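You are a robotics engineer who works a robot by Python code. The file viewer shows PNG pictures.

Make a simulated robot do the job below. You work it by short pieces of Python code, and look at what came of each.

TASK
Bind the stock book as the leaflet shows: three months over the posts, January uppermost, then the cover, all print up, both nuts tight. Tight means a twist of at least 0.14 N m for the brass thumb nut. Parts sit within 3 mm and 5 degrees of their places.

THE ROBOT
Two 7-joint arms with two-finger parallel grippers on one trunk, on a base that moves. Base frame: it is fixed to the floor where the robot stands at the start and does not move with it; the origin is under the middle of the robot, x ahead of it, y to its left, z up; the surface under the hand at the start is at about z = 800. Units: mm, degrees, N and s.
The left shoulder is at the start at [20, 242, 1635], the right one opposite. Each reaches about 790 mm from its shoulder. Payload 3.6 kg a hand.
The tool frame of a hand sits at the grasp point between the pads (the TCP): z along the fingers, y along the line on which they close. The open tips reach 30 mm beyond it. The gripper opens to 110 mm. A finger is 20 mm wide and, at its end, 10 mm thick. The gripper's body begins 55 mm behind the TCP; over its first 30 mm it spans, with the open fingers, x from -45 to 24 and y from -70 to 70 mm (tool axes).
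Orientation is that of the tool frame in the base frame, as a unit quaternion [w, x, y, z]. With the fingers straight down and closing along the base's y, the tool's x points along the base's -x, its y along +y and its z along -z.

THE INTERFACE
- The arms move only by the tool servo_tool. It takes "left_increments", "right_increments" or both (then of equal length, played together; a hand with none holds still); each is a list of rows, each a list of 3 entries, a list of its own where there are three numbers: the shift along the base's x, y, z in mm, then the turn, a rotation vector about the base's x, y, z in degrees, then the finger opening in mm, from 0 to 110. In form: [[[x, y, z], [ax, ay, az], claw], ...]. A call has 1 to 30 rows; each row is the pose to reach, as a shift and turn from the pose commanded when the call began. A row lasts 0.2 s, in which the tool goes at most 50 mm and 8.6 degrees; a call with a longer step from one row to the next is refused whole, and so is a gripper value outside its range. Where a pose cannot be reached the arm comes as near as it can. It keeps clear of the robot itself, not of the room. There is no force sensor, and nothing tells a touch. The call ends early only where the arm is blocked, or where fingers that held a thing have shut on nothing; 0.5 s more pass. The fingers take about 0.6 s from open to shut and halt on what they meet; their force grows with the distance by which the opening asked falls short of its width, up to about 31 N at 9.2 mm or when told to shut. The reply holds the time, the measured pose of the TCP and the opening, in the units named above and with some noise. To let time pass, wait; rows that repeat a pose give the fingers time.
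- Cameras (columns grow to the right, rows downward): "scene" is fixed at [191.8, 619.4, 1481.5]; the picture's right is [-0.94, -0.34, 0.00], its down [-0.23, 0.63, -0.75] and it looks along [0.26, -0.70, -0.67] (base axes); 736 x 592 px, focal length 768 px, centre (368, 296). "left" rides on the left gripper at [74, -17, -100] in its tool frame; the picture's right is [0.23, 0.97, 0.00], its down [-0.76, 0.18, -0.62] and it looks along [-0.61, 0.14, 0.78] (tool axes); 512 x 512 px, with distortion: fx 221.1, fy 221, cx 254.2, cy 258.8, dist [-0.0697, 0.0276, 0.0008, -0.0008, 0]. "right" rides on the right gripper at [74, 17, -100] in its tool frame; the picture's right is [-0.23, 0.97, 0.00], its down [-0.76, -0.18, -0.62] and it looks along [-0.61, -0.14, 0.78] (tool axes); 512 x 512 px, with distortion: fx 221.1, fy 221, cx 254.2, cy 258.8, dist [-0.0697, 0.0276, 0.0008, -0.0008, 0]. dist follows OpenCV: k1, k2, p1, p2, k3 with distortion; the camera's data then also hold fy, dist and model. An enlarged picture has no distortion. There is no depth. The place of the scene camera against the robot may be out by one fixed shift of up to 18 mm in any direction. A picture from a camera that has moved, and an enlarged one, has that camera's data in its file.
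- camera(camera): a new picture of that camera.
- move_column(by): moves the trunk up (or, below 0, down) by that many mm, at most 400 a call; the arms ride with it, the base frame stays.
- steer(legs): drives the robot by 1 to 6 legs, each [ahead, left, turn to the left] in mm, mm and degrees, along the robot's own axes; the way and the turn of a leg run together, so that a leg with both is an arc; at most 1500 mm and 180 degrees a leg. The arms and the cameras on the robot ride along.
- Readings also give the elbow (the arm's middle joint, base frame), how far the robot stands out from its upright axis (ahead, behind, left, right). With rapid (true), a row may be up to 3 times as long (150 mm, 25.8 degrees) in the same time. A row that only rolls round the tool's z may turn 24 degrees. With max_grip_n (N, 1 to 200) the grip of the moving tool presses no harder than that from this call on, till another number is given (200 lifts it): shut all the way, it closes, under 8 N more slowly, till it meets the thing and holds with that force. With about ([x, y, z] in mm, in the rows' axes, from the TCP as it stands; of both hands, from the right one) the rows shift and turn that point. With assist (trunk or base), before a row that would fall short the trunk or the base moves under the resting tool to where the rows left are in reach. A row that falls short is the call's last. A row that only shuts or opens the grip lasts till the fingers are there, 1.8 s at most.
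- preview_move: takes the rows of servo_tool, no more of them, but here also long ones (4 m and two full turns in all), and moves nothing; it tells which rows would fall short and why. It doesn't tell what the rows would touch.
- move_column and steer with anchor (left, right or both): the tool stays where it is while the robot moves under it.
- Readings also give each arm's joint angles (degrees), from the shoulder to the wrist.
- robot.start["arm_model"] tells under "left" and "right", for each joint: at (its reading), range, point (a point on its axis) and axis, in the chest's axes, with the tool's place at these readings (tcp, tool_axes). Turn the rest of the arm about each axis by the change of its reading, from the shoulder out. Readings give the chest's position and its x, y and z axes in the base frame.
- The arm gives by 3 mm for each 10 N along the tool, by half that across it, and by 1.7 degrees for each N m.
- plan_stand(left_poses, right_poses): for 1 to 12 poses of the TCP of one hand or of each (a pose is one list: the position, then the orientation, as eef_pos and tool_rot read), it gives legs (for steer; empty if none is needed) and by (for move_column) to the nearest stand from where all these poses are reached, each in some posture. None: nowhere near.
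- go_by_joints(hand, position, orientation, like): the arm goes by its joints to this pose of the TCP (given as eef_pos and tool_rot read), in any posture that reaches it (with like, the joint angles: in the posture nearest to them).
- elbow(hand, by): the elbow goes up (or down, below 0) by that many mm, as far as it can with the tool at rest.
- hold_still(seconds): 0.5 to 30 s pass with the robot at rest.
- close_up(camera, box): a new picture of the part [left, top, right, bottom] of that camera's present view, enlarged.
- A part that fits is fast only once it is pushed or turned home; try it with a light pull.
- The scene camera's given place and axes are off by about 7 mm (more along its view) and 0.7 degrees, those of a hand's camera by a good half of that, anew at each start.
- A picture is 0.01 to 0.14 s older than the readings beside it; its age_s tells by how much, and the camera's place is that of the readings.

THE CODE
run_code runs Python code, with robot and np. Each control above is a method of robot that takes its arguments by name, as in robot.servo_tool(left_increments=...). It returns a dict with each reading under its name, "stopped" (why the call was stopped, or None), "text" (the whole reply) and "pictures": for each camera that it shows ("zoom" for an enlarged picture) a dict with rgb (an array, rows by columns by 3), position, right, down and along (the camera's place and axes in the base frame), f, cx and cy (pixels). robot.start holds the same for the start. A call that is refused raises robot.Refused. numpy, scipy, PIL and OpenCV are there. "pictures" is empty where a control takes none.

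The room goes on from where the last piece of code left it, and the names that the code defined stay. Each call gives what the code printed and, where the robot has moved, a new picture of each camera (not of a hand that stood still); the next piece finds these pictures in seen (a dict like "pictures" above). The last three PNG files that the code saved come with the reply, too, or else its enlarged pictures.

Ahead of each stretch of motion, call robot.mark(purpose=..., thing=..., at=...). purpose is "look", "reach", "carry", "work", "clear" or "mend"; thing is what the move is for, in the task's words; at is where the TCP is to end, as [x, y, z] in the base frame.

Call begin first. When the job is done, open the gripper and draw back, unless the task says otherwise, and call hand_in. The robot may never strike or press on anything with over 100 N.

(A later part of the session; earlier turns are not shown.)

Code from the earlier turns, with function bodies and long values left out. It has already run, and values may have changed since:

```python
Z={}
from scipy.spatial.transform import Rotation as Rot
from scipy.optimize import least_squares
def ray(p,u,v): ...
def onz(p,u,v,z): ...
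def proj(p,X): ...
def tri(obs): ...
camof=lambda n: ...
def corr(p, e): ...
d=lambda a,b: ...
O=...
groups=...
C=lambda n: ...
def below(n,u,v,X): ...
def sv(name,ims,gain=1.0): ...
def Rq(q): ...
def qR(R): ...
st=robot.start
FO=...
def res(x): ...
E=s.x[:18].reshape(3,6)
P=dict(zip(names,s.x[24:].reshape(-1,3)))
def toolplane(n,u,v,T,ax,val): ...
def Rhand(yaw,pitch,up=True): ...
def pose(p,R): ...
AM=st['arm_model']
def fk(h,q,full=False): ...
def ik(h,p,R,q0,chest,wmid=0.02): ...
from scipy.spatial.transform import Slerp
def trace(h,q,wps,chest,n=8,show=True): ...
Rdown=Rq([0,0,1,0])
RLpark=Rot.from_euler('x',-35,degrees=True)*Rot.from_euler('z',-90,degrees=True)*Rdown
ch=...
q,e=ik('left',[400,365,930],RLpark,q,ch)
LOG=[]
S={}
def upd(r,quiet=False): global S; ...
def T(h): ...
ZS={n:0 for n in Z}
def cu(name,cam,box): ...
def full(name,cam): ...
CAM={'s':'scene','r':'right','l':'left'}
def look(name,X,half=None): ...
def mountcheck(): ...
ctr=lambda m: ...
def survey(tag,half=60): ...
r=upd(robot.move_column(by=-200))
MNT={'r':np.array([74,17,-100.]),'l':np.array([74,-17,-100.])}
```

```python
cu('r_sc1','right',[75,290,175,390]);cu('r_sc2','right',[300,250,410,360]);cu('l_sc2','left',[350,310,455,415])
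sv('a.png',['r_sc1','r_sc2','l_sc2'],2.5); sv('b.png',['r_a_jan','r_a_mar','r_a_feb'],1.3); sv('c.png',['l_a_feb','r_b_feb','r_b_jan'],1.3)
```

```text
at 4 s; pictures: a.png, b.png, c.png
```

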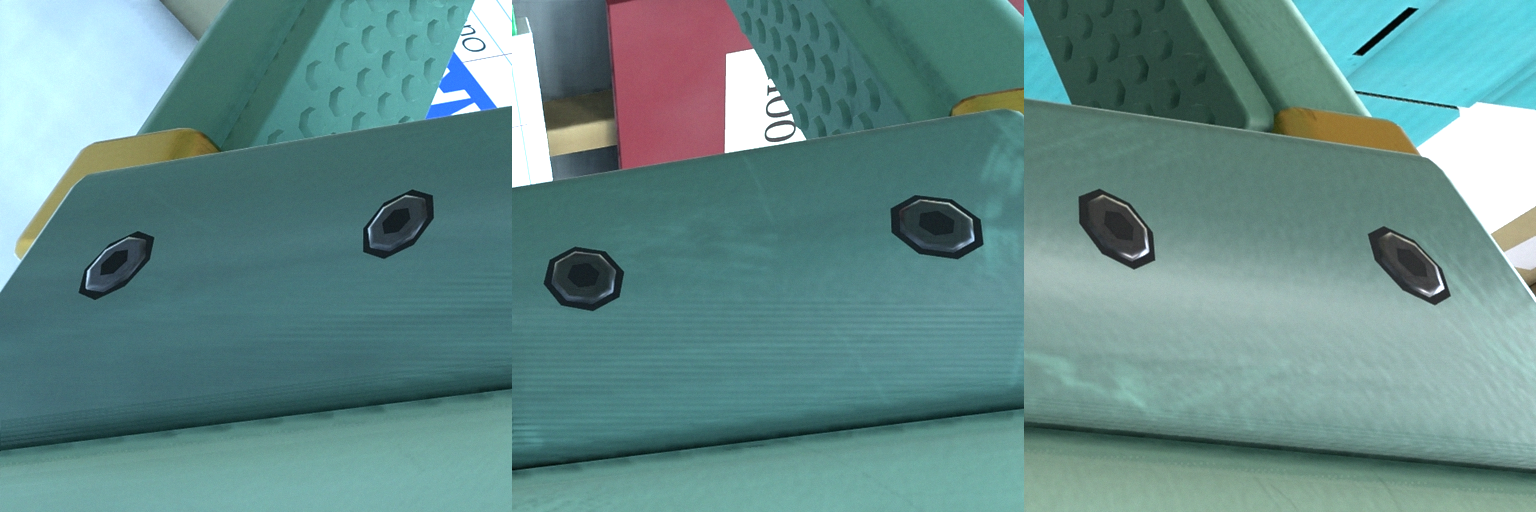

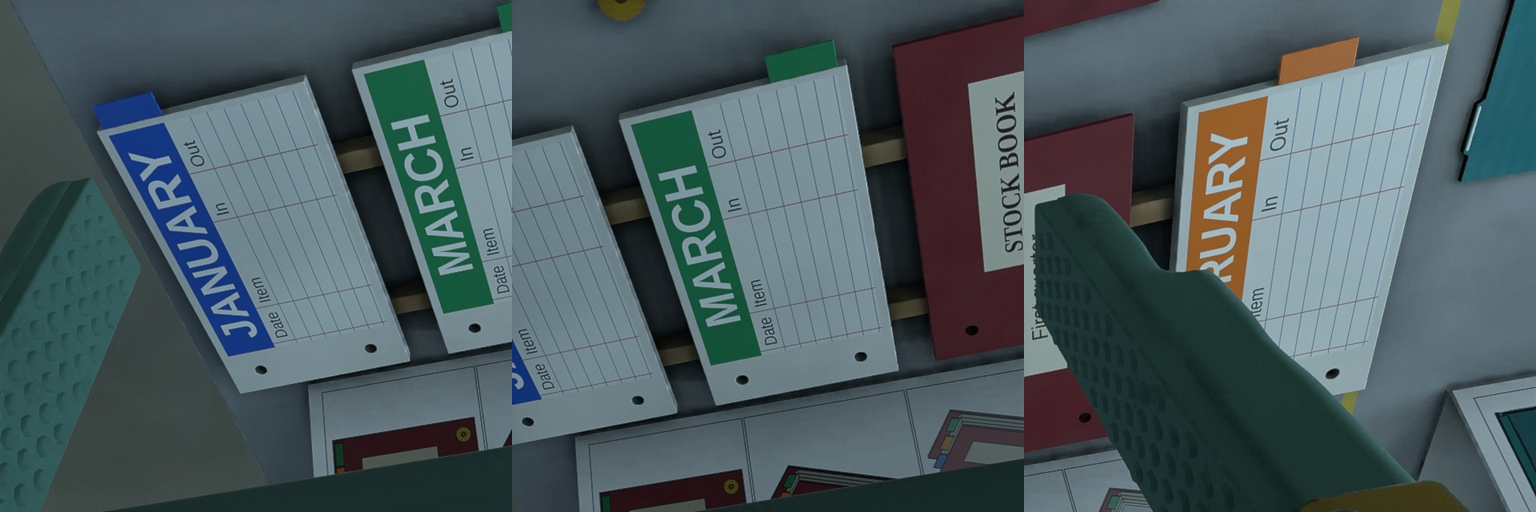

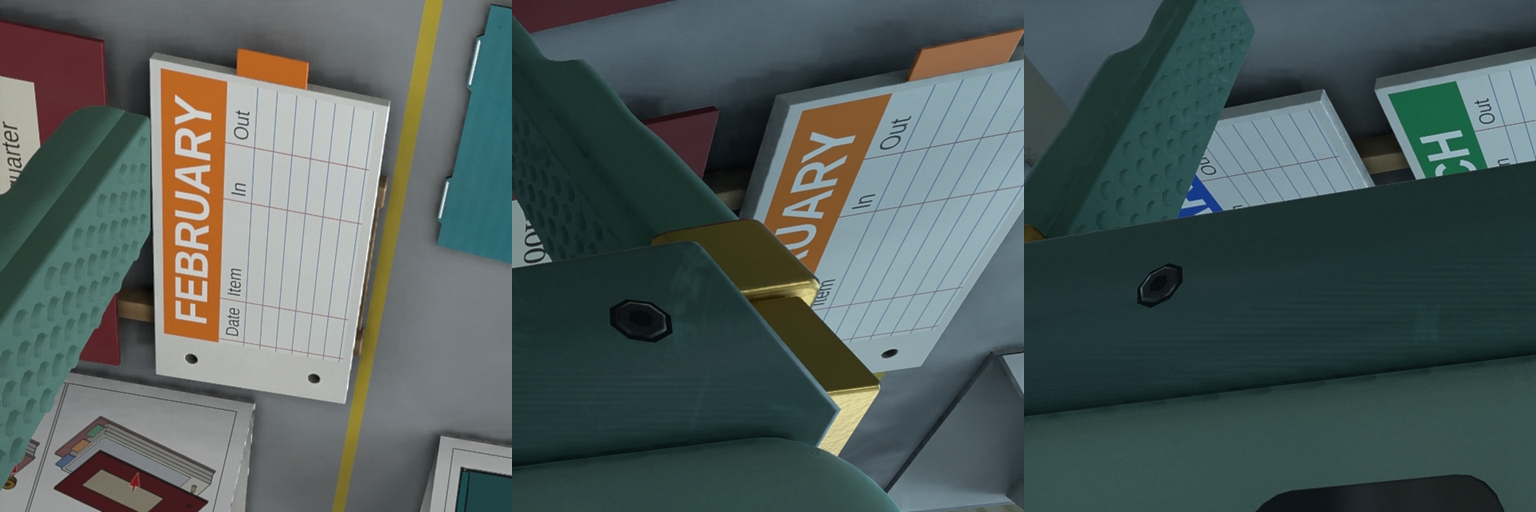

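```python
def add(n,off=0,**kw):
    for k,(u,v) in kw.items(): O.setdefault(k,[]).append((n,u-off,v))
add('r_b_posts',0,postnear=(371,94.5),postfar=(287,384),b_farL=(254,395))
add('r_b_nuts',512,nutB=(630.5,249.5),nutA=(936.5,266.5),marc4=(940,446),janc3=(862,462))
add('l_b_posts',1024,postnear=(1184,102),postfar=(1269,371),b_farL=(1401,399),b_nearL=(1331,16),covc3=(1034,456))
O['covc3'].pop(); add('l_b_posts',1024,covc4=(1034,456))
add('r_a_posts',0,postnear=(268,141),postfar=(259,355.5),b_farL=(266,382),b_nearL=(282,54),febc4=(294,488))
add('l_a_posts',512,postnear=(765.5,144.5),postfar=(781.5,352),b_farL=(853,394),b_nearL=(846,85))
add('l_b_feb',1024,febc3=(1421,119))
add('r_b_mar',0,marc4=(86,131),marc3=(348,79))
add('r_a_jan',0,janh1=(261.5,370),janh2=(371,348.5),janc1=(241,394),janc2=(410,361),janc4=(97,133))
add('r_a_mar',512,marh1=(742,380),marh2=(861,356.5),marc1=(715,405),marc2=(899,371),marc4=(620,120),covh1=(972,330))
add('r_a_feb',1024,febh2=(1332.5,373.5),covh2=(1085,417.5),febc3=(1448,44),febc2=(1365,389))
add('l_a_feb',0,febh1=(191.5,358.5),febh2=(314,378.5),febc1=(156,374),febc2=(345,404),febc4=(150,60))
add('r_b_feb',512,febh2=(890,353))
GO=[(n,u,v,h,('tip',np.sign(t[0]),np.sign(t[1]))) for n,u,v,h,t in FO]
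GO+=[('s_t',141,446,'l',('so',1,1)),('s_t',181,387,'l',('si',1,1)),('s_t',270,256,'l',('si',1,-1)),('s_t',305,208,'l',('so',1,-1)),('s_t',122,514,'l',('bc',1,1)),('s_t',318,227,'l',('bc',1,-1)),
('s_fing',195,181,'l',('cl',-1,1)),('s_fing',262,195,'l',('cl',1,1)),
('s_b_rf',253,241,'r',('cl',-1,1)),('s_b_rf',302,251,'r',('cl',1,1)),('s_b_rf',419,144,'r',('so',1,1)),('s_b_rf',446,91,'r',('si',1,1)),('s_b_rf',404,199,'r',('bc',1,1)),('s_b_rf',467,208,'r',('tip',1,-1)),
('s_b_lf',182,343,'l',('cl',-1,1)),('s_b_lf',231,357,'l',('cl',1,1)),('s_b_lf',360,237,'l',('so',1,1)),('s_b_lf',399,157,'l',('si',1,1)),('s_b_lf',342,298,'l',('bc',1,1)),('s_b_lf',492,119,'l',('tip',1,-1)),
('r_sc1',116.5,265.5,'r',('so',1,-1)),('r_sc1',398.5,224,'r',('si',1,-1)),('r_sc2',72,279,'r',('si',1,1)),('r_sc2',425,227,'r',('so',1,1)),('r_sc1',79,177,'r',('bc',1,-1)),('r_sc2',508,108,'r',('bc',1,1)),
('l_sc2',93,229,'l',('si',1,1)),('l_sc2',385,265.5,'l',('so',1,1)),('l_sc2',408,157,'l',('bc',1,1)),('l_b_feb',311.5,351.5,'l',('si',1,-1)),('l_b_feb',28,316,'l',('so',1,-1))]
G0=np.array([10,30, 23,43,25,-62, 6,15,-48, 23,52,-55.]); GS=np.array([.6,.4, 3,5,5,5, 3,3,5, 2,4,1.])
def gpt(G,k,w):
    t,sx,sy=k
    if t=='tip': return np.array([sx*G[0],sy*w/2,G[1]])
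    if t=='so': return np.array([sx*G[2],sy*G[3],G[5]])
    if t=='si': return np.array([sx*G[2],sy*G[4],G[5]])
    if t=='cl': return np.array([sx*G[6],sy*(w/2+G[7]),G[8]])
    if t=='bc': return np.array([sx*G[9],sy*G[10],G[11]])
def orth(p):
    U,_,Vt=np.linalg.svd(np.array([p['right'],p['down'],p['along']]).T); return U@Vt
RM={c:Rot.concatenate([Rq(LOG[ZS[n]][CAM[c]+'_tool_rot']).inv()*Rot.from_matrix(orth(Z[n])) for n in ns]).mean().as_matrix() for c,ns in(('r',('r0','r_a_mar','r_b_mar')),('l',('l0','l_a_feb','l_b_feb')))}
rv=lambda v:Rot.from_rotvec(np.radians(v)).as_matrix()
HP={}
def handprior(c,i):
    s_=LOG[i]; t=np.array(s_[CAM[c]+'_eef_pos'],float); R=Rq(s_[CAM[c]+'_tool_rot'])
    ns=[n for n in Z if n[0]==c and ZS[n]==i]
    if ns:
        p=Z[ns[0]]; R2=Rot.from_matrix(orth(p)@RM[c].T); R=Rot.concatenate([R,R2]).mean()
        return (t+p['position']-R.apply(MNT[c]))/2,R.as_matrix(),0.6
    return t,R.as_matrix(),0.85
def campose(n,E,hp):
    c=n[0]; e=E[camof(n)]
    if c=='s':
        return SP+SM@e[:3],SM@rv(e[3:])
    t,R=hp[(c,ZS[n])][:2] if (c,ZS[n]) in hp else handprior(c,ZS[n])[:2]
    return t+R@(MNT[c]+RM[c]@e[:3]),R@RM[c]@rv(e[3:])
SP=np.array(Z['s0']['position']);SM=orth(Z['s0'])
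def C(n):
    q=dict(Z[n]); q['position'],M=campose(n,E,HP); q['right'],q['down'],q['along']=M.T; return q
def pj(n,cp,X):
    c=(X-cp[0])@cp[1]; p=Z[n]; return np.array([p['f']*c[0]/c[2]+p['cx'],p['f']*c[1]/c[2]+p['cy']])
G=G0.copy()
def BA(show=True):
    global E,G,P,HP
    names=[k for k in O]; keys=sorted({(n[0],ZS[n]) for k in O for n,_,_ in O[k] if n[0]!='s'}|{(h,ZS[n]) for n,_,_,h,_ in GO})
    pri={k:handprior(*k) for k in keys}; used={n for k in O for n,_,_ in O[k]}|{g[0] for g in GO}
    gi=[[names.index(k) for k in g] for g in groups]
    def unp(x):
        D=x[30:30+6*len(keys)].reshape(-1,6)
        return x[:18].reshape(3,6),x[18:30],D,{k:(pri[k][0]+D[i,:3],rv(D[i,3:])@pri[k][1]) for i,k in enumerate(keys)},x[30+6*len(keys):].reshape(-1,3)
    lab=[(k,n) for k in names for n,_,_ in O[k]]+[(g[4],g[0]) for g in GO]
    def f(x):
        E,G,D,hp,X=unp(x); cc={}; cp={}
        for n in used:
            kk=(n[0],ZS[n] if n[0]!='s' else 0)
            if kk not in cc: cc[kk]=campose(n,E,hp)
            cp[n]=cc[kk]
        r=[]
        for i,k in enumerate(names):
            for n,u,v in O[k]: r.append((pj(n,cp[n],X[i])-[u,v])/.8)
        for n,u,v,h,k in GO:
            t,R=hp[(h,ZS[n])]; r.append((pj(n,cp[n],t+R@gpt(G,k,LOG[ZS[n]][CAM[h]+'_gripper_width']))-[u,v])/(2.5 if k[0] in('tip','bc') else 1.2))
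        for g in gi: r.append((X[g,2]-X[g,2].mean())/.15)
        r+=[E[0,:3]/10,E[0,3:]/.6,E[1:,:3].ravel()/3,E[1:,3:].ravel()/.4,(G-G0)/GS,(D[:,:3]/np.array([pri[k][2] for k in keys])[:,None]).ravel(),D[:,3:].ravel()/.08]
        return np.concatenate(r)
    X0=np.array([P[k] if k in P else tri([(C(n),u,v) for n,u,v in O[k]])[0] for k in names])
    s=least_squares(f,np.r_[E.ravel(),G,np.zeros(6*len(keys)),X0.ravel()],loss='soft_l1',f_scale=2,max_nfev=15)
    E,G,D,HP,X=unp(s.x); P.update(zip(names,X))
    sd=np.sqrt(np.diag(np.linalg.inv(s.jac.T@s.jac)))
    rr=s.fun[:2*len(lab)].reshape(-1,2)
    print('rms',rr.std(),'bad',[(lab[i],rr[i]) for i in np.where(np.abs(rr).max(1)>2.5)[0]])
    if show:
        print(E,'\nG',G,'sd pt',sd[-3:])
        for k,dd in zip(keys,D): print(k,dd)
BA()
for k in P: print(k,P[k],end='; ')
for m in('feb','mar','jan','cov'): print(m,d(m+'c1',m+'c2'),d(m+'c3',m+'c4'),d(m+'c2',m+'c3'),d(m+'c1',m+'c4'),d(m+'h1',m+'h2'))
print(d('b_farL','b_nearL'),d('b_farL','b_farR'),d('postfar','postnear'))
```

```text
rms 1.469718592865561 bad [(('b_nearL', 'l_b_posts'), array([-3.26, -1.1 ])), (('postfar', 'l_posts'), array([-3.34, -0.17])), (('postfar', 'r_b_posts'), array([ 3.11, -0.82])), (('postnear', 'l_posts'), array([-3.82, -0.78])), (('postnear', 'r_b_posts'), array([ 3.93, -0.32])), (('nutB', 'r_b_nuts'), array([-3.08,  0.15])), (('febc3', 'l_b_feb'), array([-3.31, -0.3 ])), (('febc4', 'l_a_feb'), array([ 0.2 , -2.67])), (('marc4', 'r_b_nuts'), array([-1.53,  3.91])), (('janc3', 'r_b_nuts'), array([-3.51,  4.28])), (('covc3', 'l_feb'), array([-3.1 ,  0.28])), (('covc4', 'l_b_posts'), array([ 0.67, -3.85])), ((('cl', 1, 1), 's_b_rf'), array([ 2.53, -0.25])), ((('so', 1, -1), 'r_sc1'), array([-3.29,  9.21])), ((('si', 1, -1), 'r_sc1'), array([-0.32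,  8.75])), ((('si', 1, 1), 'r_sc2'), array([3.49, 6.89])), ((('so', 1, 1), 'r_sc2'), array([5.69, 6.59])), ((('bc', 1, 1), 'r_sc2'), array([-6.46,  1.28])), ((('so', 1, 1), 'l_sc2'), array([1.26, 2.72])), ((('si', 1, -1), 'l_b_feb'), array([3.15, 0.52]))]
[[-1.61  5.67 -1.19 -0.31 -0.36 -0.  ]
 [ 1.95  0.2  -1.37  0.19  0.23  0.24]
 [-3.3  -3.74  5.57  0.1   0.26 -0.22]] 
G [  9.64  29.77  22.68  45.45  24.88 -63.52   5.52  15.07 -47.71  23.11  53.05 -55.19] sd pt [0.53 0.43 0.87]
('l', 0) [-0.67 -0.23 -0.78 -0.08 -0.01 -0.12]
('l', 1) [-0.   -0.2  -0.   -0.38  0.04 -0.03]
('l', 2) [-0.05 -1.57  0.87 -0.23  0.14 -0.03]
('r', 0) [ 0.27  0.34  0.11  0.16 -0.12  0.1 ]
('r', 1) [ 0.13  0.08 -0.1   0.   -0.    0.02]
('r', 2) [ 0.35  0.28  1.29  0.01 -0.12  0.06]
b_farL [434.49 134.97 805.03]; b_nearL [322.04 132.24 804.95]; b_nearR [327.17 -73.75 805.14]; b_farR [439.5  -70.91 805.12]; postfar [413.35 116.82 841.14]; postnear [343.93 114.98 841.08]; postfar0 [413.52 116.86 805.2 ]; postnear0 [344.   115.08 805.23]; nutA [ 431.4  -106.77  813.6 ]; nutB [ 408.61 -181.45  813.6 ]; febh1 [650.14 166.91 823.63]; febh2 [648.54 236.32 823.6 ]; febc1 [665.99 147.69 823.63]; febc2 [663.56 256.31 823.73]; febc3 [475.52 252.05 823.62]; febc4 [478.15 143.38 823.52]; marh1 [655.83 -98.96 823.6 ]; marh2 [654.35 -29.53 823.62]; marc1 [ 671.85 -118.35  823.55]; marc2 [669.46  -9.59 823.63]; marc3 [481.56 -13.7  823.59]; marc4 [ 483.7  -122.17  823.54]; janh1 [ 658.58 -231.75  823.62]; janh2 [ 657.26 -162.37  823.63]; janc1 [ 674.87 -251.27  823.55]; janc2 [ 672.33 -142.6   823.56]; janc3 [ 484.41 -146.49  823.59]; janc4 [ 487.01 -255.38  823.61]; covh1 [653.04  33.89 819.49]; covh2 [651.5  103.36 819.48]; covc1 [670.99  12.73 819.51]; covc2 [668.26 125.27 819.47]; covc3 [477.06 121.07 819.45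]; covc4 [480.12   8.45 819.49]; feb 108.6 108.7 188.1 187.9 69.4
mar 108.8 108.5 188.0 188.2 69.5
jan 108.7 108.9 188.0 187.9 69.4
cov 112.6 112.7 191.3 190.9 69.5
112.5 205.9 69.4
at 4 s; pictures: none, as the robot has not moved
```

```python
import scipy.optimize as so, time
def least_squares(f,x0,**kw):
    if kw.get('loss'): return so.least_squares(f,x0,method='lm',max_nfev=4000)
    return so.least_squares(f,x0,**kw)
t0=time.time();BA();print(time.time()-t0)
def rep():
    for k in P: print(k,P[k],end='; ')
    for m in('feb','mar','jan','cov'): print(m,d(m+'c1',m+'c2'),d(m+'c3',m+'c4'),d(m+'c2',m+'c3'),d(m+'c1',m+'c4'),d(m+'h1',m+'h2'))
    print(d('b_farL','b_nearL'),d('b_farL','b_farR'),d('postfar','postnear'))
rep()
```

```text
rms 0.7650925467077745 bad [(('postfar', 'l_b_posts'), array([0.4 , 2.96])), ((('tip', np.int64(-1), np.int64(-1)), 'l_t1'), array([1.47, 2.57]))]
[[-1.72  6.28 -6.49 -0.37 -0.4   0.05]
 [ 2.27  0.11 -1.86  0.1   0.12  0.17]
 [-3.16 -4.11  5.63  0.03  0.23 -0.14]] 
G [  9.64  29.8   22.62  45.8   25.14 -63.02   5.5   17.24 -48.38  22.19  55.01 -54.27] sd pt [0.45 0.38 0.69]
('l', 0) [-0.64 -0.14 -0.67  0.02  0.01 -0.05]
('l', 1) [-0.1  -0.65  0.25 -0.07  0.02  0.05]
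('l', 2) [ 0.22 -0.66 -0.48 -0.11  0.1   0.01]
('r', 0) [ 0.32  0.43  0.55  0.11 -0.02  0.03]
('r', 1) [ 0.12  0.46 -0.35  0.04  0.04 -0.04]
('r', 2) [ 0.09  0.52  0.7  -0.04 -0.03 -0.05]
0.9104757308959961
b_farL [435.51 135.94 801.93]; b_nearL [322.25 133.28 801.77]; b_nearR [327.27 -74.13 801.93]; b_farR [440.44 -71.39 801.93]; postfar [414.08 117.7  838.48]; postnear [344.14 115.97 838.48]; postfar0 [414.41 117.67 802.03]; postnear0 [344.31 115.94 802.07]; nutA [ 432.28 -107.55  810.58]; nutB [ 409.26 -182.83  810.57]; febh1 [653.08 167.92 820.59]; febh2 [651.56 237.9  820.58]; febc1 [669.07 148.54 820.58]; febc2 [666.78 258.01 820.67]; febc3 [477.06 253.78 820.55]; febc4 [479.59 144.37 820.5 ]; marh1 [658.6  -99.95 820.56]; marh2 [657.14 -29.93 820.59]; marc1 [ 674.74 -119.55  820.5 ]; marc2 [672.45  -9.87 820.6 ]; marc3 [482.88 -13.77 820.61]; marc4 [ 484.96 -123.13  820.56]; janh1 [ 661.27 -233.73  820.59]; janh2 [ 659.98 -163.8   820.6 ]; janc1 [ 677.68 -253.4   820.52]; janc2 [ 675.19 -143.86  820.54]; janc3 [ 485.6 -147.5  820.6]; janc4 [ 488.21 -257.33  820.56]; covh1 [655.78  34.03 816.56]; covh2 [654.34 103.98 816.54]; covc1 [673.89  12.66 816.56]; covc2 [671.3  126.04 816.54]; covc3 [478.38 121.96 816.51]; covc4 [481.43   8.55 816.58]; feb 109.5 109.4 189.8 189.5 70.0
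mar 109.7 109.4 189.6 189.8 70.0
jan 109.6 109.9 189.6 189.5 69.9
cov 113.4 113.5 193.0 192.5 70.0
113.3 207.4 70.0
at 4 s; pictures: none, as the robot has not moved
```

```python
from scipy.ndimage import gaussian_filter1d
CMD={}
def setcmd(c,usefit=True):
    i=len(LOG)-1; t,R=HP[(c,i)][:2] if (c,i) in HP else handprior(c,i)[:2]
    CMD[c]=(np.array(t),Rot.from_matrix(R),CMD[c][2] if c in CMD else 110.)
setcmd('r');setcmd('l')
def path(c,wps,v=35,w=7,blend=0.0,n=None,start=None,gw=40):
    # wps: (pos,Rot,width); v mm/row, w deg/row; blend: corner rounding in rows
    pts=[start or CMD[c]]+[(np.array(p,float),R,g) for p,R,g in wps]
    L=[max(np.linalg.norm(b[0]-a[0])/v,np.degrees((b[1]*a[1].inv()).magnitude())/w,abs(b[2]-a[2])/gw,1e-3) for a,b in zip(pts,pts[1:])]
    sK=np.r_[0,np.cumsum(L)]; tot=sK[-1]; N=600; ss=np.linspace(0,tot,N)
    A=np.array([np.r_[p,g] for p,_,g in pts]); X=np.array([np.interp(ss,sK,A[:,j]) for j in range(4)]).T
    Q=Slerp(sK,Rot.concatenate([p[1] for p in pts]))(np.clip(ss,0,tot)).as_quat()
    for i in range(1,N):
        if Q[i]@Q[i-1]<0: Q[i]*=-1
    Y=np.c_[X,Q]
    if blend>0:
        Yp=np.r_[2*Y[0]-Y[:0:-1],Y,2*Y[-1]-Y[-2::-1]]; Y=gaussian_filter1d(Yp,blend/tot*N,axis=0)[N-1:2*N-1]
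    n=n or int(np.ceil(tot))+2
    tt=(np.arange(n)+.5); sp=np.minimum(1,np.minimum(tt,n-tt)/2.0); u=np.cumsum(sp)/sp.sum()*tot
    Y=np.array([np.interp(u,ss,Y[:,j]) for j in range(8)]).T
    return [(y[:3],Rot.from_quat(y[4:]),float(np.clip(y[3],0,110))) for y in Y]
def rows(c,tr): return [[(p-CMD[c][0]).round(3).tolist(),np.degrees((R*CMD[c][1].inv()).as_rotvec()).round(4).tolist(),round(g,2)] for p,R,g in tr]
def prev(**trs):
    t=robot.preview_move(**{CAM[c]+'_increments':rows(c,tr) for c,tr in trs.items()})['text']; print(t); return t
def go(kw={},quiet=False,**trs):
    r=robot.servo_tool(**{CAM[c]+'_increments':rows(c,tr) for c,tr in trs.items()},**kw); upd(r,quiet)
    for c,tr in trs.items():
        CMD[c]=tr[-1]; full(f'{c}_f{len(LOG)-1}',CAM[c]); t,R=handprior(c,len(LOG)-1)[:2]
        print('  ',c,'meas-cmd',t-CMD[c][0],np.degrees((Rot.from_matrix(R)*CMD[c][1].inv()).as_rotvec()),'w',S[CAM[c]+'_gripper_width'])
    S['cmd']=dict(CMD)
    ex=[l for l in r['text'].split('\n') if l.split(':')[0] not in st]
    if ex or r['stopped']: print(ex,r['stopped'])
    return r
RH=lambda yaw,pitch:Rhand(yaw,pitch,False)
LP=np.array([430,375,925.])
q=trace('left',np.array(S['left_joint angles']),[('turn',LP,RLpark)],np.array([0,100,1634.5-200]))
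q,e=ik('left',LP,RLpark,q,ch); pts=fk('left',q,True)[2]+ch
print(q,proj(C('s0'),np.r_[pts[[1,3,5]],[LP]]))
tr_r=path('r',[([400,-68,925],RH(1,15),100)],n=18); tr_l=path('l',[(LP,RLpark,110)],n=18)
prev(r=tr_r,l=tr_l)
```

```text
turn    [ 23.  21. -10.  54.  89. -97. -72.] err 0.0 elbow [ 159.  451. 1176.]
[  34.15   48.93  -25.88   96.17  125.87 -111.76  -25.75] [[924.73 477.49]
 [478.1  992.14]
 [ 60.79 564.46]
 [199.69 543.82]]
every row is in reach
at 4 s; pictures: scene
```

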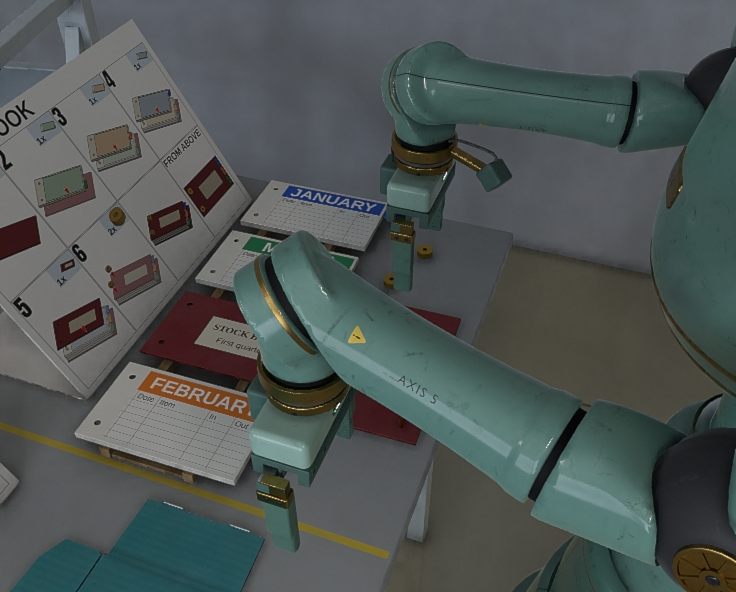

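```python
robot.mark(purpose='reach',thing='March',at=[400,-68,925])
r=go(r=tr_r,l=tr_l)
survey('c',55)
r=upd(robot.move_column(by=-260,anchor='both')); print(r['text'])
survey('d',55)
```

```text
t 8.4 stopped None
  left [429.9, 376.2, 923.7] [0.213, 0.673, 0.676, -0.213] 109.9 [22.6, 24.3, -15.3, 56.4, 92.9, -94.4, -71.4] [156.5, 461.1, 1177.9]
  right [401.1, -66.9, 924.5] [-0.434, 0.565, -0.558, 0.426] 101.3 [13.4, 27.8, -73.5, 77.8, -51.2, -66.8, 48.6] [98.9, -263.2, 1154.3]
   r meas-cmd [ 0.52  0.92 -0.76] [ 0.14  0.09 -0.13] w 101.3
   l meas-cmd [-0.53  1.22 -0.53] [-0.07  0.11  0.2 ] w 109.9
["left joints allow a turn about the tool's z of: [100.0, -240.0]", "right joints allow a turn about the tool's z of: [130.0, -260.0]"] None
r_c_jan out of view 272.4748277148909 -2.487017707246139
t 12.7 stopped None
  left [430.3, 376.2, 924.2] [0.214, 0.674, 0.674, -0.211] 109.9 [28.9, 52.0, -14.1, 110.2, 126.3, -112.7, -21.0] [169.1, 579.6, 994.1]
  right [400.6, -67.1, 924.1] [-0.434, 0.565, -0.558, 0.426] 101.3 [16.4, 44.3, -60.6, 141.6, -16.1, -91.9, 10.3] [122.8, -341.2, 937.5]
t: 12.7
left_eef_pos: [430.3, 376.2, 924.2]
left_tool_rot: [0.214, 0.674, 0.674, -0.211]
left_gripper_width: 109.9
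left_joint angles: [28.9, 52.0, -14.1, 110.2, 126.3, -112.7, -21.0]
left_elbow: [169.1, 579.6, 994.1]
right_eef_pos: [400.6, -67.1, 924.1]
right_tool_rot: [-0.434, 0.565, -0.558, 0.426]
right_gripper_width: 101.3
right_joint angles: [16.4, 44.3, -60.6, 141.6, -16.1, -91.9, 10.3]
right_elbow: [122.8, -341.2, 937.5]
trunk travel left (down, up): [-288.0, 475.0]
robot x, y, heading: [3.6, 98.1, 0.3]
stands out: [500.0, 270.0, 561.0, 514.0]
chest position: [56.8, 100.2, 1177.4]
chest axes: [[0.9875, 0.0018, -0.1576], [-0.0018, 1.0, -0.0001], [0.1576, 0.0004, 0.9875]]
r_d_jan out of view 273.62316015672104 -3.9454345769750603
at 13 s; pictures: scene, right, left, 150_zoom.png, 152_zoom.png, 154_zoom.png
```

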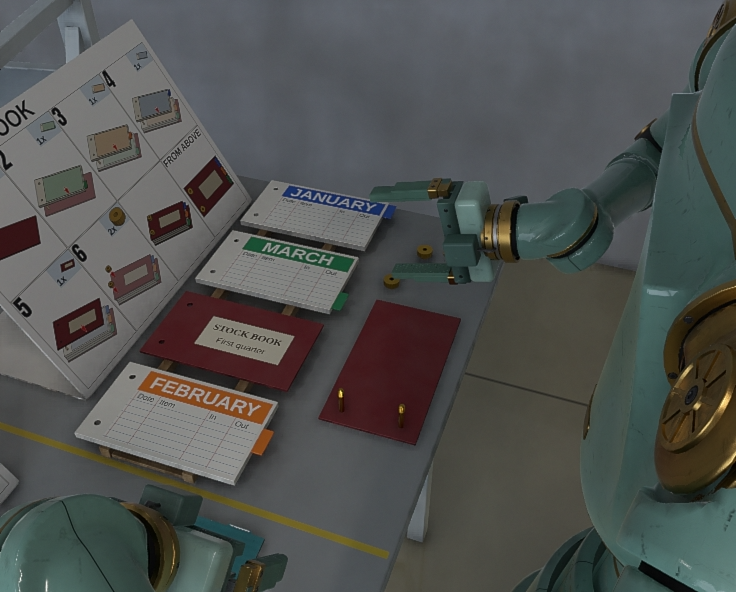

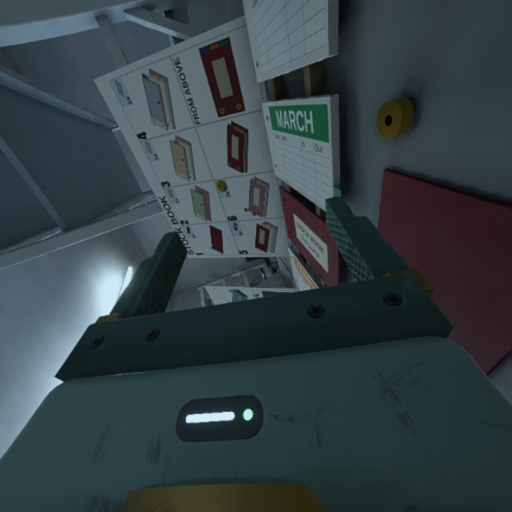

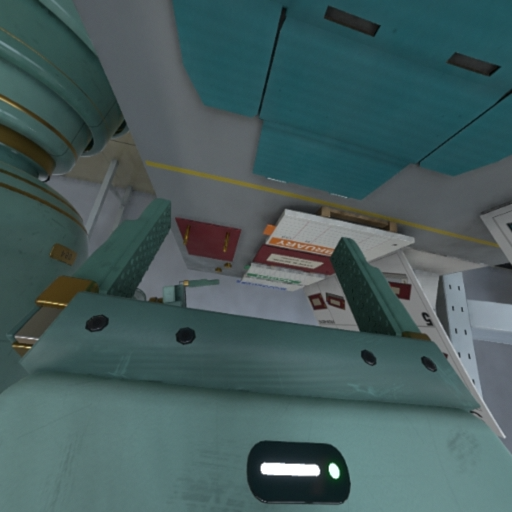

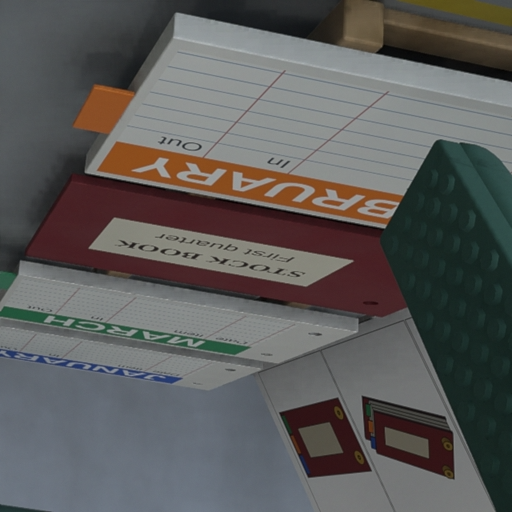

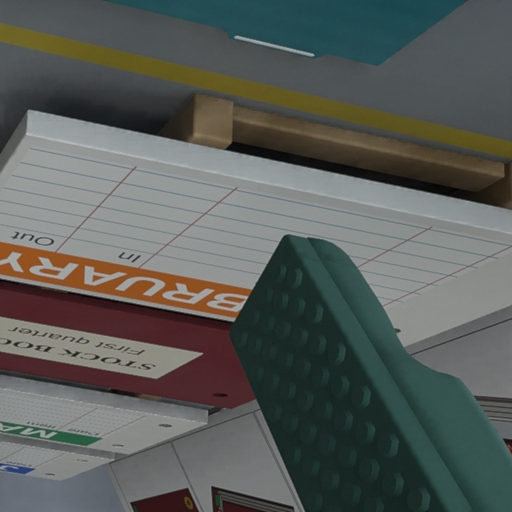

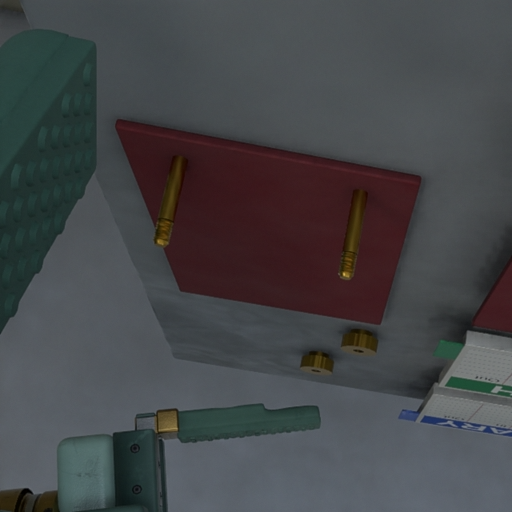

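```python
look('r_d_1',[484,-135,818],50); look('r_d_2',[483,-15,818],43); look('r_d_3',[436,-92,806],60)
look('s_d_rh',[380,-67,930],65); look('l_d_rh',[385,-67,880],43); look('l_d_p',[380,120,815],43)
sv('a.png',['r_d_1','r_d_2','r_d_3'],1.8); sv('b.png',['l_d_rh','l_d_p','r_d_mar'],1.6); sv('c.png',['s_d_rh'],1.4)
```

```text
at 13 s; pictures: a.png, b.png, c.png
```

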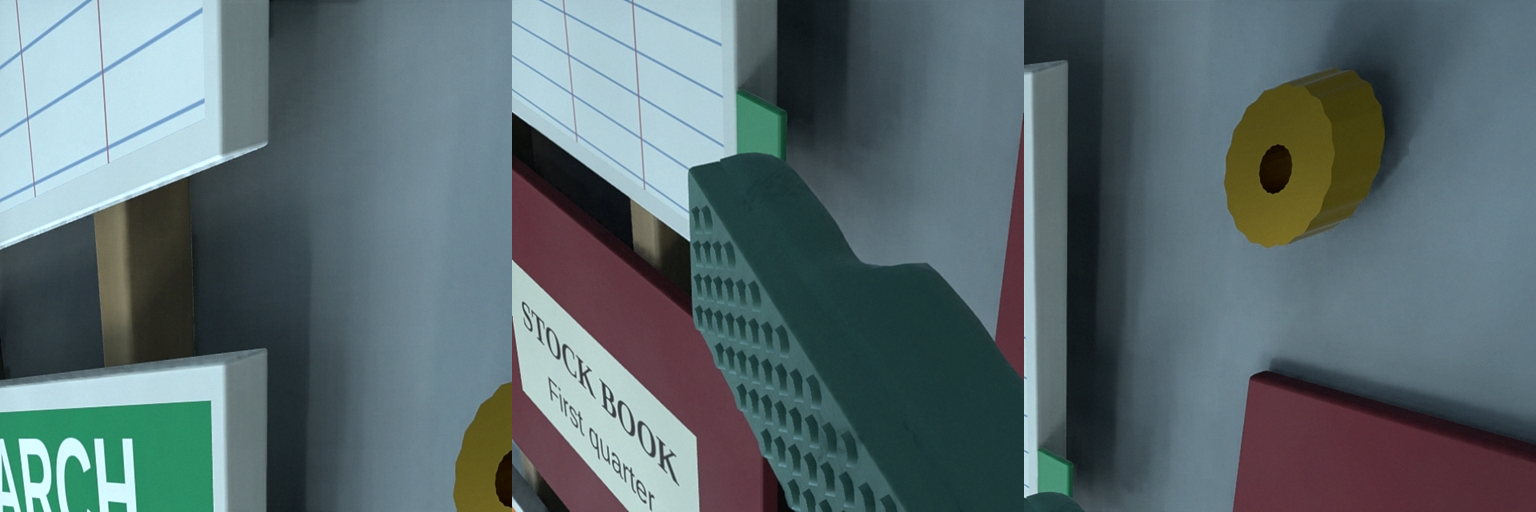

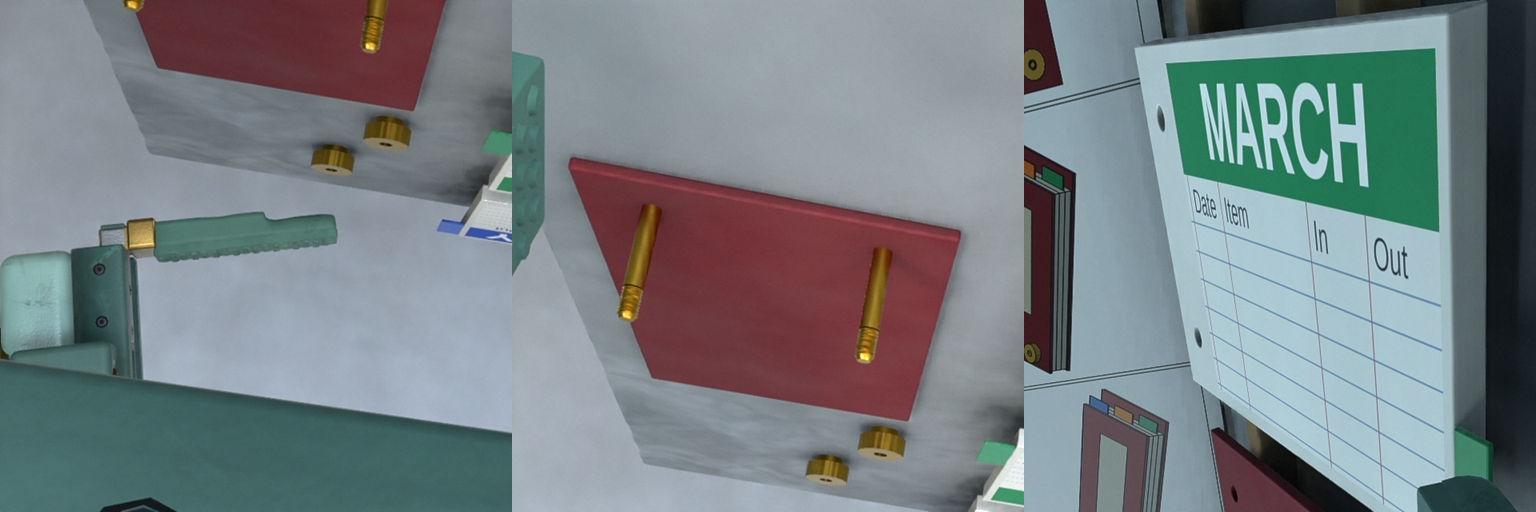

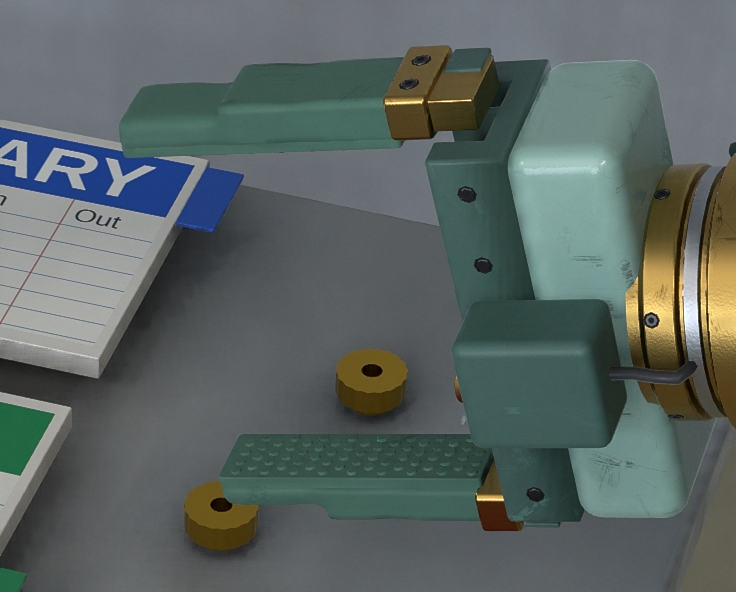

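```python
add('r_d_1',0,janc3=(221,154),marc4=(225,364),janb3=(268,144),marb4=(266,349))
add('r_d_3',1024,nutA=(1275.5,169),b_farR=(1251,377))
add('r_d_mar',1024,marh1=(1161.5,119),marh2=(1198.5,337.5),marc1=(1135,47),marc2=(1194,382),covh1=(1234.5,494))
add('l_d_p',512,b_nearL=(569,167),b_farL=(960,240),b_nearR=(651,378),b_farR=(909,421),postnear=(626.5,320),postfar=(864.5,360),nutA=(880.5,455),nutB=(826,481))
add('l_d_cov',0,febc3=(173,38),febc4=(85,173),febb3=(176,14))
add('s_rack',0,febb3=(457,485)); add('s_nuts',0,janb3=(178,330)); add('s_c',0,marb4=(516,63))
GO+=[('s_d_rh',466,194,'r',('so',-1,-1)),('s_d_rh',483,265,'r',('si',-1,-1)),('s_d_rh',535,494,'r',('so',-1,1)),('s_d_rh',421,60,'r',('cl',1,-1)),('s_d_rh',408,84,'r',('cl',-1,-1)),('s_d_rh',239,434,'r',('tip',1,1)),('s_d_rh',219,478,'r',('tip',-1,1)),
('l_d_rh',99,269,'r',('so',-1,1)),('l_d_rh',101.5,321.5,'r',('si',-1,1))]
BA(); rep()
i=len(LOG)-1; Tr=(HP[('r',i)][0],Rot.from_matrix(HP[('r',i)][1])); print(Tr[0],CMD['r'][0])
for uv in[(333,215),(270,219),(262,211),(160,219),(150,218),(337,243),(160,262),(100,225),(10,255)]: print(uv,toolplane('l_d_rh',*uv,Tr,0,-9))
for uv in[(228,503),(320,505),(332,519),(475,520),(485,530)]: print(uv,toolplane('s_d_rh',*uv,Tr,0,-9))
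for uv in[(455,345),(470,447),(605,447),(610,350)]: print('bump',uv,toolplane('s_d_rh',*uv,Tr,0,-45))
print('board bottom',below('l_d_p',448,231,P['b_farL']),below('r_d_3',1267-1024,371,P['b_farR']))
print('rail',tri([(C('l_d_feb'),196,94),(C('s_rack'),212,473)]),tri([(C('l_d_feb'),234,101),(C('s_rack'),145,452)]))
```

```text
rms 0.7477143565618859 bad [(('postfar', 'l_b_posts'), array([0.51, 2.97])), (('covc4', 'l_b_posts'), array([ 0.47, -2.59])), ((('tip', np.int64(-1), np.int64(-1)), 'l_t1'), array([1.6 , 2.69])), ((('tip', np.int64(1), np.int64(1)), 'l_t2'), array([-2.63, -0.3 ]))]
[[-1.87  5.73 -5.76 -0.37 -0.37  0.04]
 [ 2.25  0.3  -2.2   0.13  0.11  0.16]
 [-3.13 -3.91  5.29  0.07  0.24 -0.14]] 
G [  9.66  29.64  22.75  45.76  25.12 -63.41   5.5   16.53 -48.18  22.34  54.95 -54.67] sd pt [0.37 0.48 0.59]
('l', 0) [-0.53 -0.22 -0.54  0.02  0.   -0.07]
('l', 1) [-0.   -0.82  0.28 -0.09  0.01  0.04]
('l', 2) [ 0.26 -0.92 -0.1  -0.13  0.11  0.  ]
('l', 4) [-0.24 -0.18 -0.63  0.03 -0.04  0.05]
('r', 0) [ 0.39  0.85  0.66  0.13 -0.02  0.02]
('r', 1) [ 0.18  0.67 -0.24  0.05  0.03 -0.04]
('r', 2) [ 0.04  0.74  1.15 -0.02 -0.04 -0.06]
('r', 4) [-0.1  -0.14 -0.57 -0.02 -0.04  0.01]
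b_farL [435.07 135.9  803.18]; b_nearL [322.01 133.26 803.12]; b_nearR [326.89 -73.69 803.29]; b_farR [439.98 -70.85 803.34]; postfar [413.73 117.69 839.56]; postnear [343.9  115.97 839.65]; postfar0 [413.99 117.68 803.33]; postnear0 [344.03 115.95 803.37]; nutA [ 431.72 -107.01  811.94]; nutB [ 408.78 -182.24  811.91]; febh1 [652.25 167.77 821.65]; febh2 [650.73 237.62 821.64]; febc1 [668.2  148.42 821.65]; febc2 [665.92 257.69 821.73]; febc3 [476.58 253.51 821.67]; febc4 [479.09 144.29 821.59]; marh1 [657.7  -99.6  821.62]; marh2 [656.3  -29.79 821.63]; marc1 [ 673.82 -119.19  821.56]; marc2 [671.45  -9.56 821.69]; marc3 [482.37 -13.6  821.69]; marc4 [ 484.38 -122.73  821.64]; janh1 [ 660.36 -233.16  821.66]; janh2 [ 659.09 -163.37  821.66]; janc1 [ 676.73 -252.8   821.59]; janc2 [ 674.26 -143.46  821.61]; janc3 [ 485.16 -147.42  821.55]; janc4 [ 487.65 -256.74  821.64]; covh1 [654.95  34.06 817.62]; covh2 [653.49 103.94 817.62]; covc1 [672.99  12.78 817.64]; covc2 [670.41 125.97 817.62]; covc3 [477.89 121.93 817.6 ]; covc4 [480.92   8.69 817.68]; janb3 [ 484.98 -147.05  814.17]; marb4 [ 484.61 -122.9   814.24]; febb3 [476.44 254.65 815.01]; feb 109.3 109.2 189.4 189.2 69.9
mar 109.7 109.1 189.1 189.5 69.8
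jan 109.4 109.4 189.1 189.1 69.8
cov 113.2 113.3 192.6 192.1 69.9
113.1 206.8 69.8
[400.53 -67.17 924.06] [400. -68. 925.]
(333, 215) [-9.   60.64 29.26]
(270, 219) [-9.   61.55  3.21]
(262, 211) [-9.   65.26  0.2 ]
(160, 219) [ -9.    66.01 -40.98]
(150, 218) [ -9.    66.82 -44.92]
(337, 243) [-9.   48.62 29.86]
(160, 262) [ -9.    48.24 -41.96]
(100, 225) [ -9.    65.9  -64.66]
(10, 255) [ -9.    57.23 -99.6 ]
(228, 503) [-9.   60.51 29.96]
(320, 505) [-9.   60.87  3.17]
(332, 519) [-9.   65.64  0.79]
(475, 520) [ -9.    65.39 -39.82]
(485, 530) [ -9.    68.74 -41.95]
bump (455, 345) [-45.   -17.25 -60.86]
bump (470, 447) [-45.    13.71 -58.53]
bump (605, 447) [-45.    13.58 -93.04]
bump (610, 350) [-45.   -15.36 -99.24]
board bottom [434.65 135.87 800.21] [439.98 -70.85 800.11]
rail (array([523.34, 258.59, 800.31]), array([0.35, 0.35])) (array([535.78, 258.47, 799.76]), array([0.3, 0.3]))
at 13 s; pictures: none, as the robot has not moved
```

```python
ZT=800.1
CMD['r']=((Tr[0]+CMD['r'][0]+[.5,.9,-.7])/2,Tr[1],100.); setcmd('l')
def sheet(m):
    e=(P[m+'c3']+P[m+'c4'])/2; f=(P[m+'c1']+P[m+'c2'])/2; u=f-e; u[2]=0; u/=np.linalg.norm(u)
    return np.r_[e[:2],0],u,np.degrees(np.arctan2(u[1],u[0]))
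def under(m,D,c,w=101.3,th=9.5,side=0):
    e,u,yaw=sheet(m); R=RH(yaw,th); n=np.array([-u[1],u[0],0])
    top=e+u*D+n*side+[0,0,ZT+c+10*np.cos(np.radians(th))]
    return top-R.apply([0,w/2,30]),R
pm=(P['postfar']+P['postnear'])/2; dv=P['postfar']-P['postnear']; pyaw=np.degrees(np.arctan2(dv[1],dv[0]))+90
print(pm,pyaw)
for m in('mar','feb','jan','cov'):
    e,u,yaw=sheet(m); print(m,e,yaw,((P[m+'h1']+P[m+'h2'])/2-e)@u,under(m,22,1.3)[0])
chain=[]
for m in('mar','feb','jan','cov'):
    a=under(m,-15,3); b=under(m,22,1.3)
    chain+=[(a[0]+[-10,0,50],a[1],100),(*a,100),(*b,100),(b[0]+[0,0,70],RH(1,8),100),(np.array([383,-66,900.]),RH(91,8),100),(np.array([383,-66,855.]),RH(91,10),100),(np.array([383,-110,865.]),RH(91,18),100)]
prev(r=chain);
```

```text
[378.81 116.83 839.6 ] 91.41320188195535
mar [483.37 -68.16   0.  ] 1.1466179799407519 173.66117351418362 [484.15 -68.15 866.17]
feb [477.84 198.9    0.  ] 1.2572626136401173 173.6939770852103 [478.61 198.92 866.17]
jan [ 486.4  -202.08    0.  ] 1.1965563685704603 173.36132884918348 [ 487.17 -202.06  866.17]
cov [479.4   65.31   0.  ] 1.2110340700187288 174.85182158874483 [480.18  65.33 866.17]
every row is in reach
at 13 s; pictures: scene
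```

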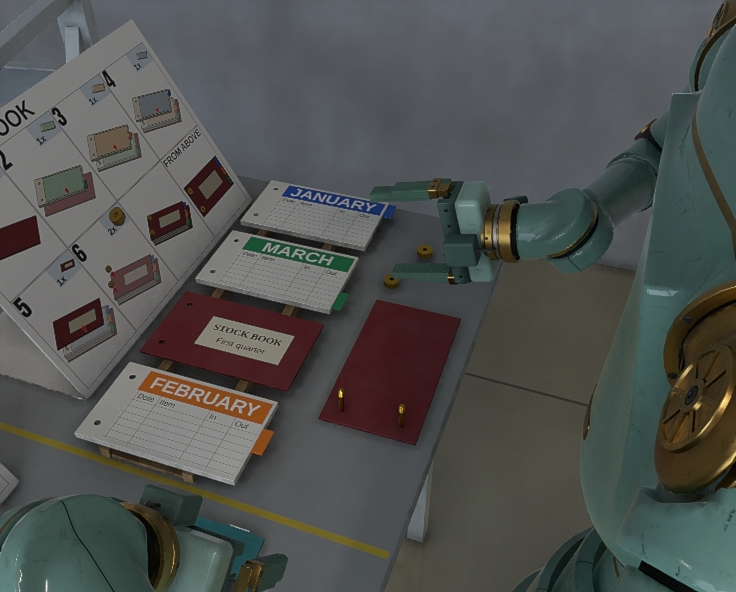

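```python
a=under('mar',-30,16); b=under('mar',-4,3.5)
tr=path('r',[(*a,100),(*b,100)],v=22,blend=.7)
robot.mark(purpose='reach',thing='March',at=b[0].tolist())
r=go(r=tr)
tip=b[0]+b[1].apply([0,55,15])
look('r_e_1',tip,43); look('l_e_1',tip+[-20,0,0],43); look('s_e_1',tip+[-35,0,45],62); look('r_e_2',P['marc4'],43)
sv('a.png',['r_e_1','l_e_1','r_e_2'],1.7); sv('b.png',['s_e_1'],1.5)
```

```text
t 14.4 stopped None
  left [429.9, 376.0, 923.6] [0.214, 0.674, 0.674, -0.211] 109.9 [28.8, 51.9, -14.1, 110.1, 126.3, -112.7, -21.2] [169.1, 579.6, 994.1]
  right [458.1, -69.1, 867.4] [-0.459, 0.546, -0.535, 0.452] 101.3 [21.2, 41.7, -62.8, 122.0, -29.2, -77.3, 18.7] [142.1, -328.5, 929.9]
   r meas-cmd [-0.48 -0.9  -0.78] [-0.13  0.18 -0.09] w 101.3
["right joints allow a turn about the tool's z of: [220.0, -270.0]"] None
at 14 s; pictures: scene, right, a.png, b.png
```

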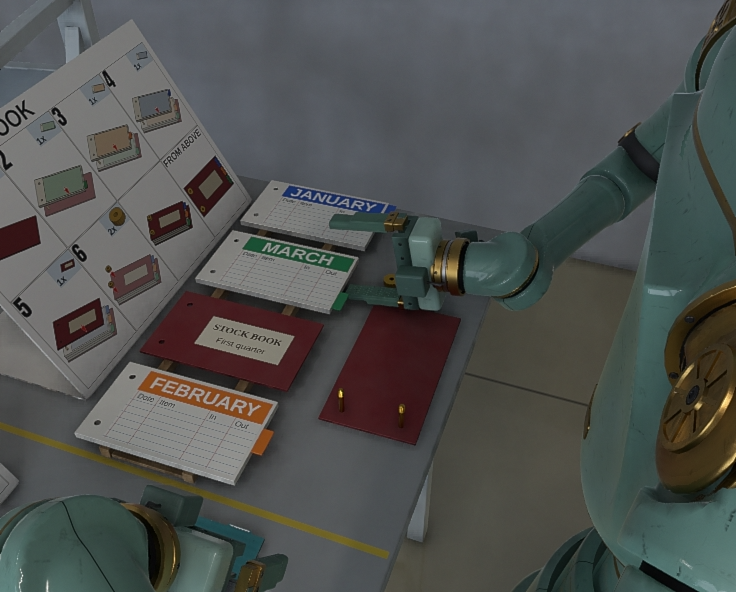

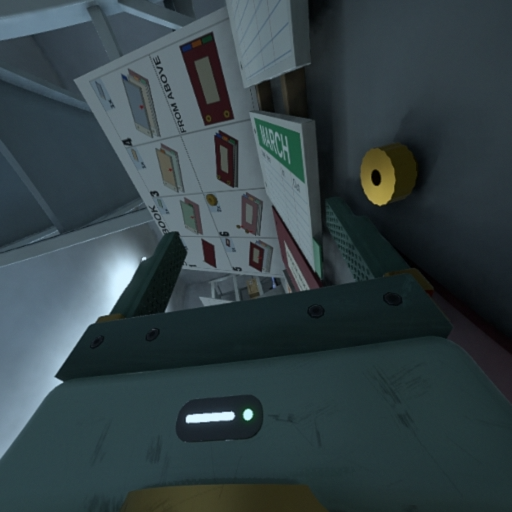

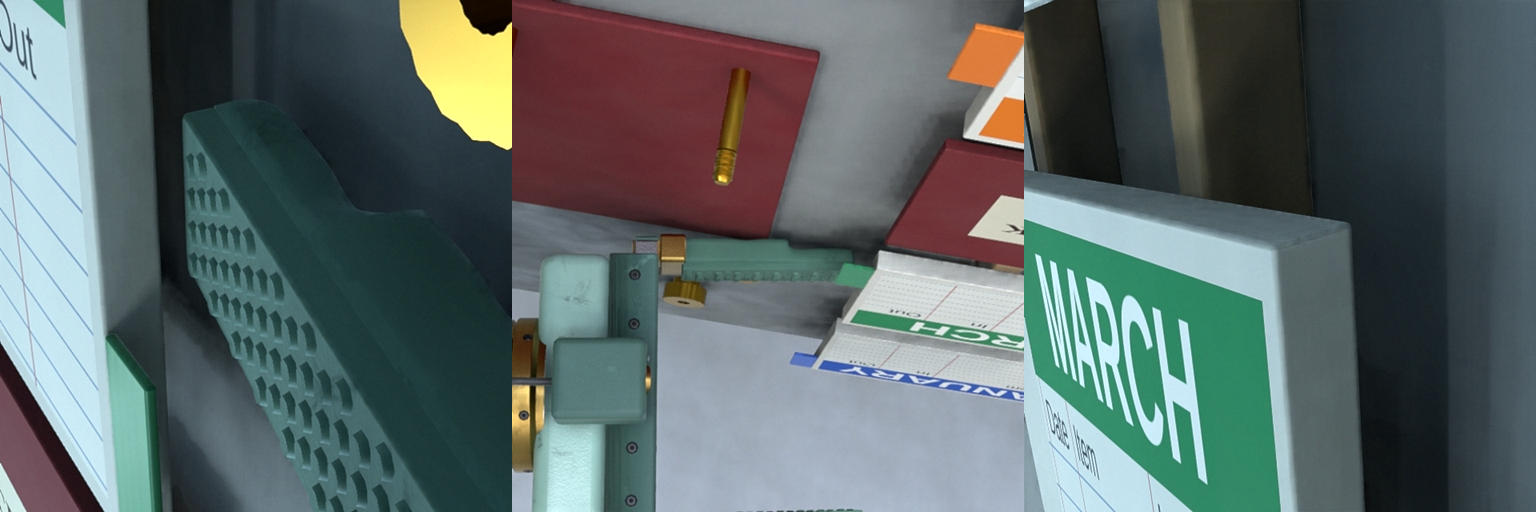

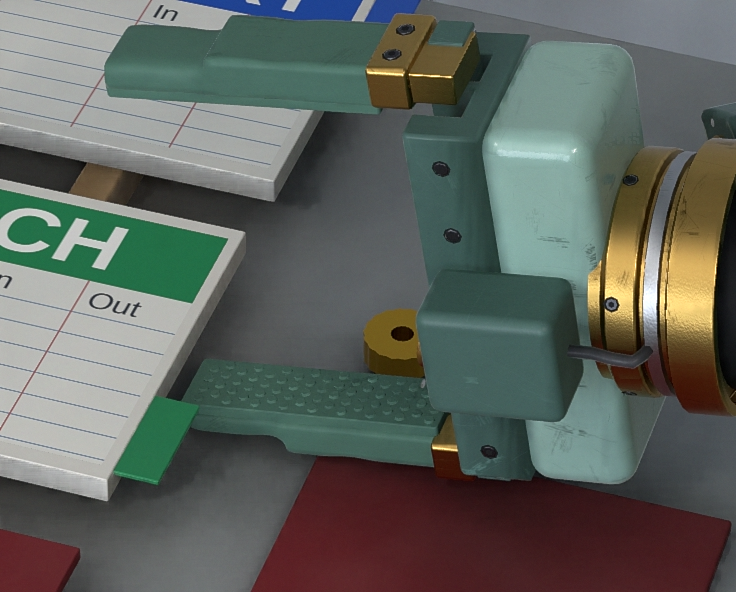

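```python
GO+=[('s_e_1',441,168.5,'r',('so',-1,-1)),('s_e_1',452.5,236,'r',('si',-1,-1)),('s_e_1',488.5,451,'r',('so',-1,1)),('s_e_1',405,29,'r',('cl',1,-1)),('s_e_1',391.5,54,'r',('cl',-1,-1)),('s_e_1',205,359,'r',('tip',1,1)),
('l_e_1',123,274.5,'r',('so',-1,1)),('l_e_1',122,323.5,'r',('si',-1,1)),('l_e_1',120,447.5,'r',('si',-1,-1)),('l_e_1',119,500.5,'r',('so',-1,-1))]
add('r_e_2',1024,marc4=(1275,249),marb4=(1351,224))
add('l_e_1',512,postfar=(722,183),b_farL=(819,62),febc4=(963,139))
look('r_e_3',P['nutA'],43); look('r_e_4',P['janc3'],43); look('l_e_p',[380,120,815],43)
sv('a.png',['r_e_3','r_e_4','l_e_p'],1.5)
BA(False); i=len(LOG)-1; t,R=HP[('r',i)]; print(t-CMD['r'][0],np.degrees((Rot.from_matrix(R)*CMD['r'][1].inv()).as_rotvec()),'tip top',t+R@[0,50.65,30],'sheet bottom',P['marb4'],P['marc4'])
print(proj(C('r_e_3'),P['nutA']),proj(C('r_e_4'),[P['janc3'],P['janb3']])+[512,0],proj(C('l_e_p'),[P['postnear'],P['postfar']])+[1024,0])
```

```text
rms 0.7320771802662251 bad [(('postfar', 'l_b_posts'), array([0.52, 2.96])), (('covc4', 'l_b_posts'), array([ 0.52, -2.66])), ((('tip', np.int64(-1), np.int64(-1)), 'l_t1'), array([1.75, 2.76])), ((('tip', np.int64(1), np.int64(1)), 'l_t2'), array([-2.68, -0.23]))]
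[-0.08 -0.24 -0.74] [-0.21  0.08 -0.09] tip top [479.22 -68.72 812.69] sheet bottom [ 484.61 -123.05  814.1 ] [ 484.34 -122.88  821.62]
[258.68 246.4 ] [[768.01 236.86]
 [855.26 217.15]] [[1151.82  321.02]
 [1389.12  362.53]]
at 14 s; pictures: a.png
```

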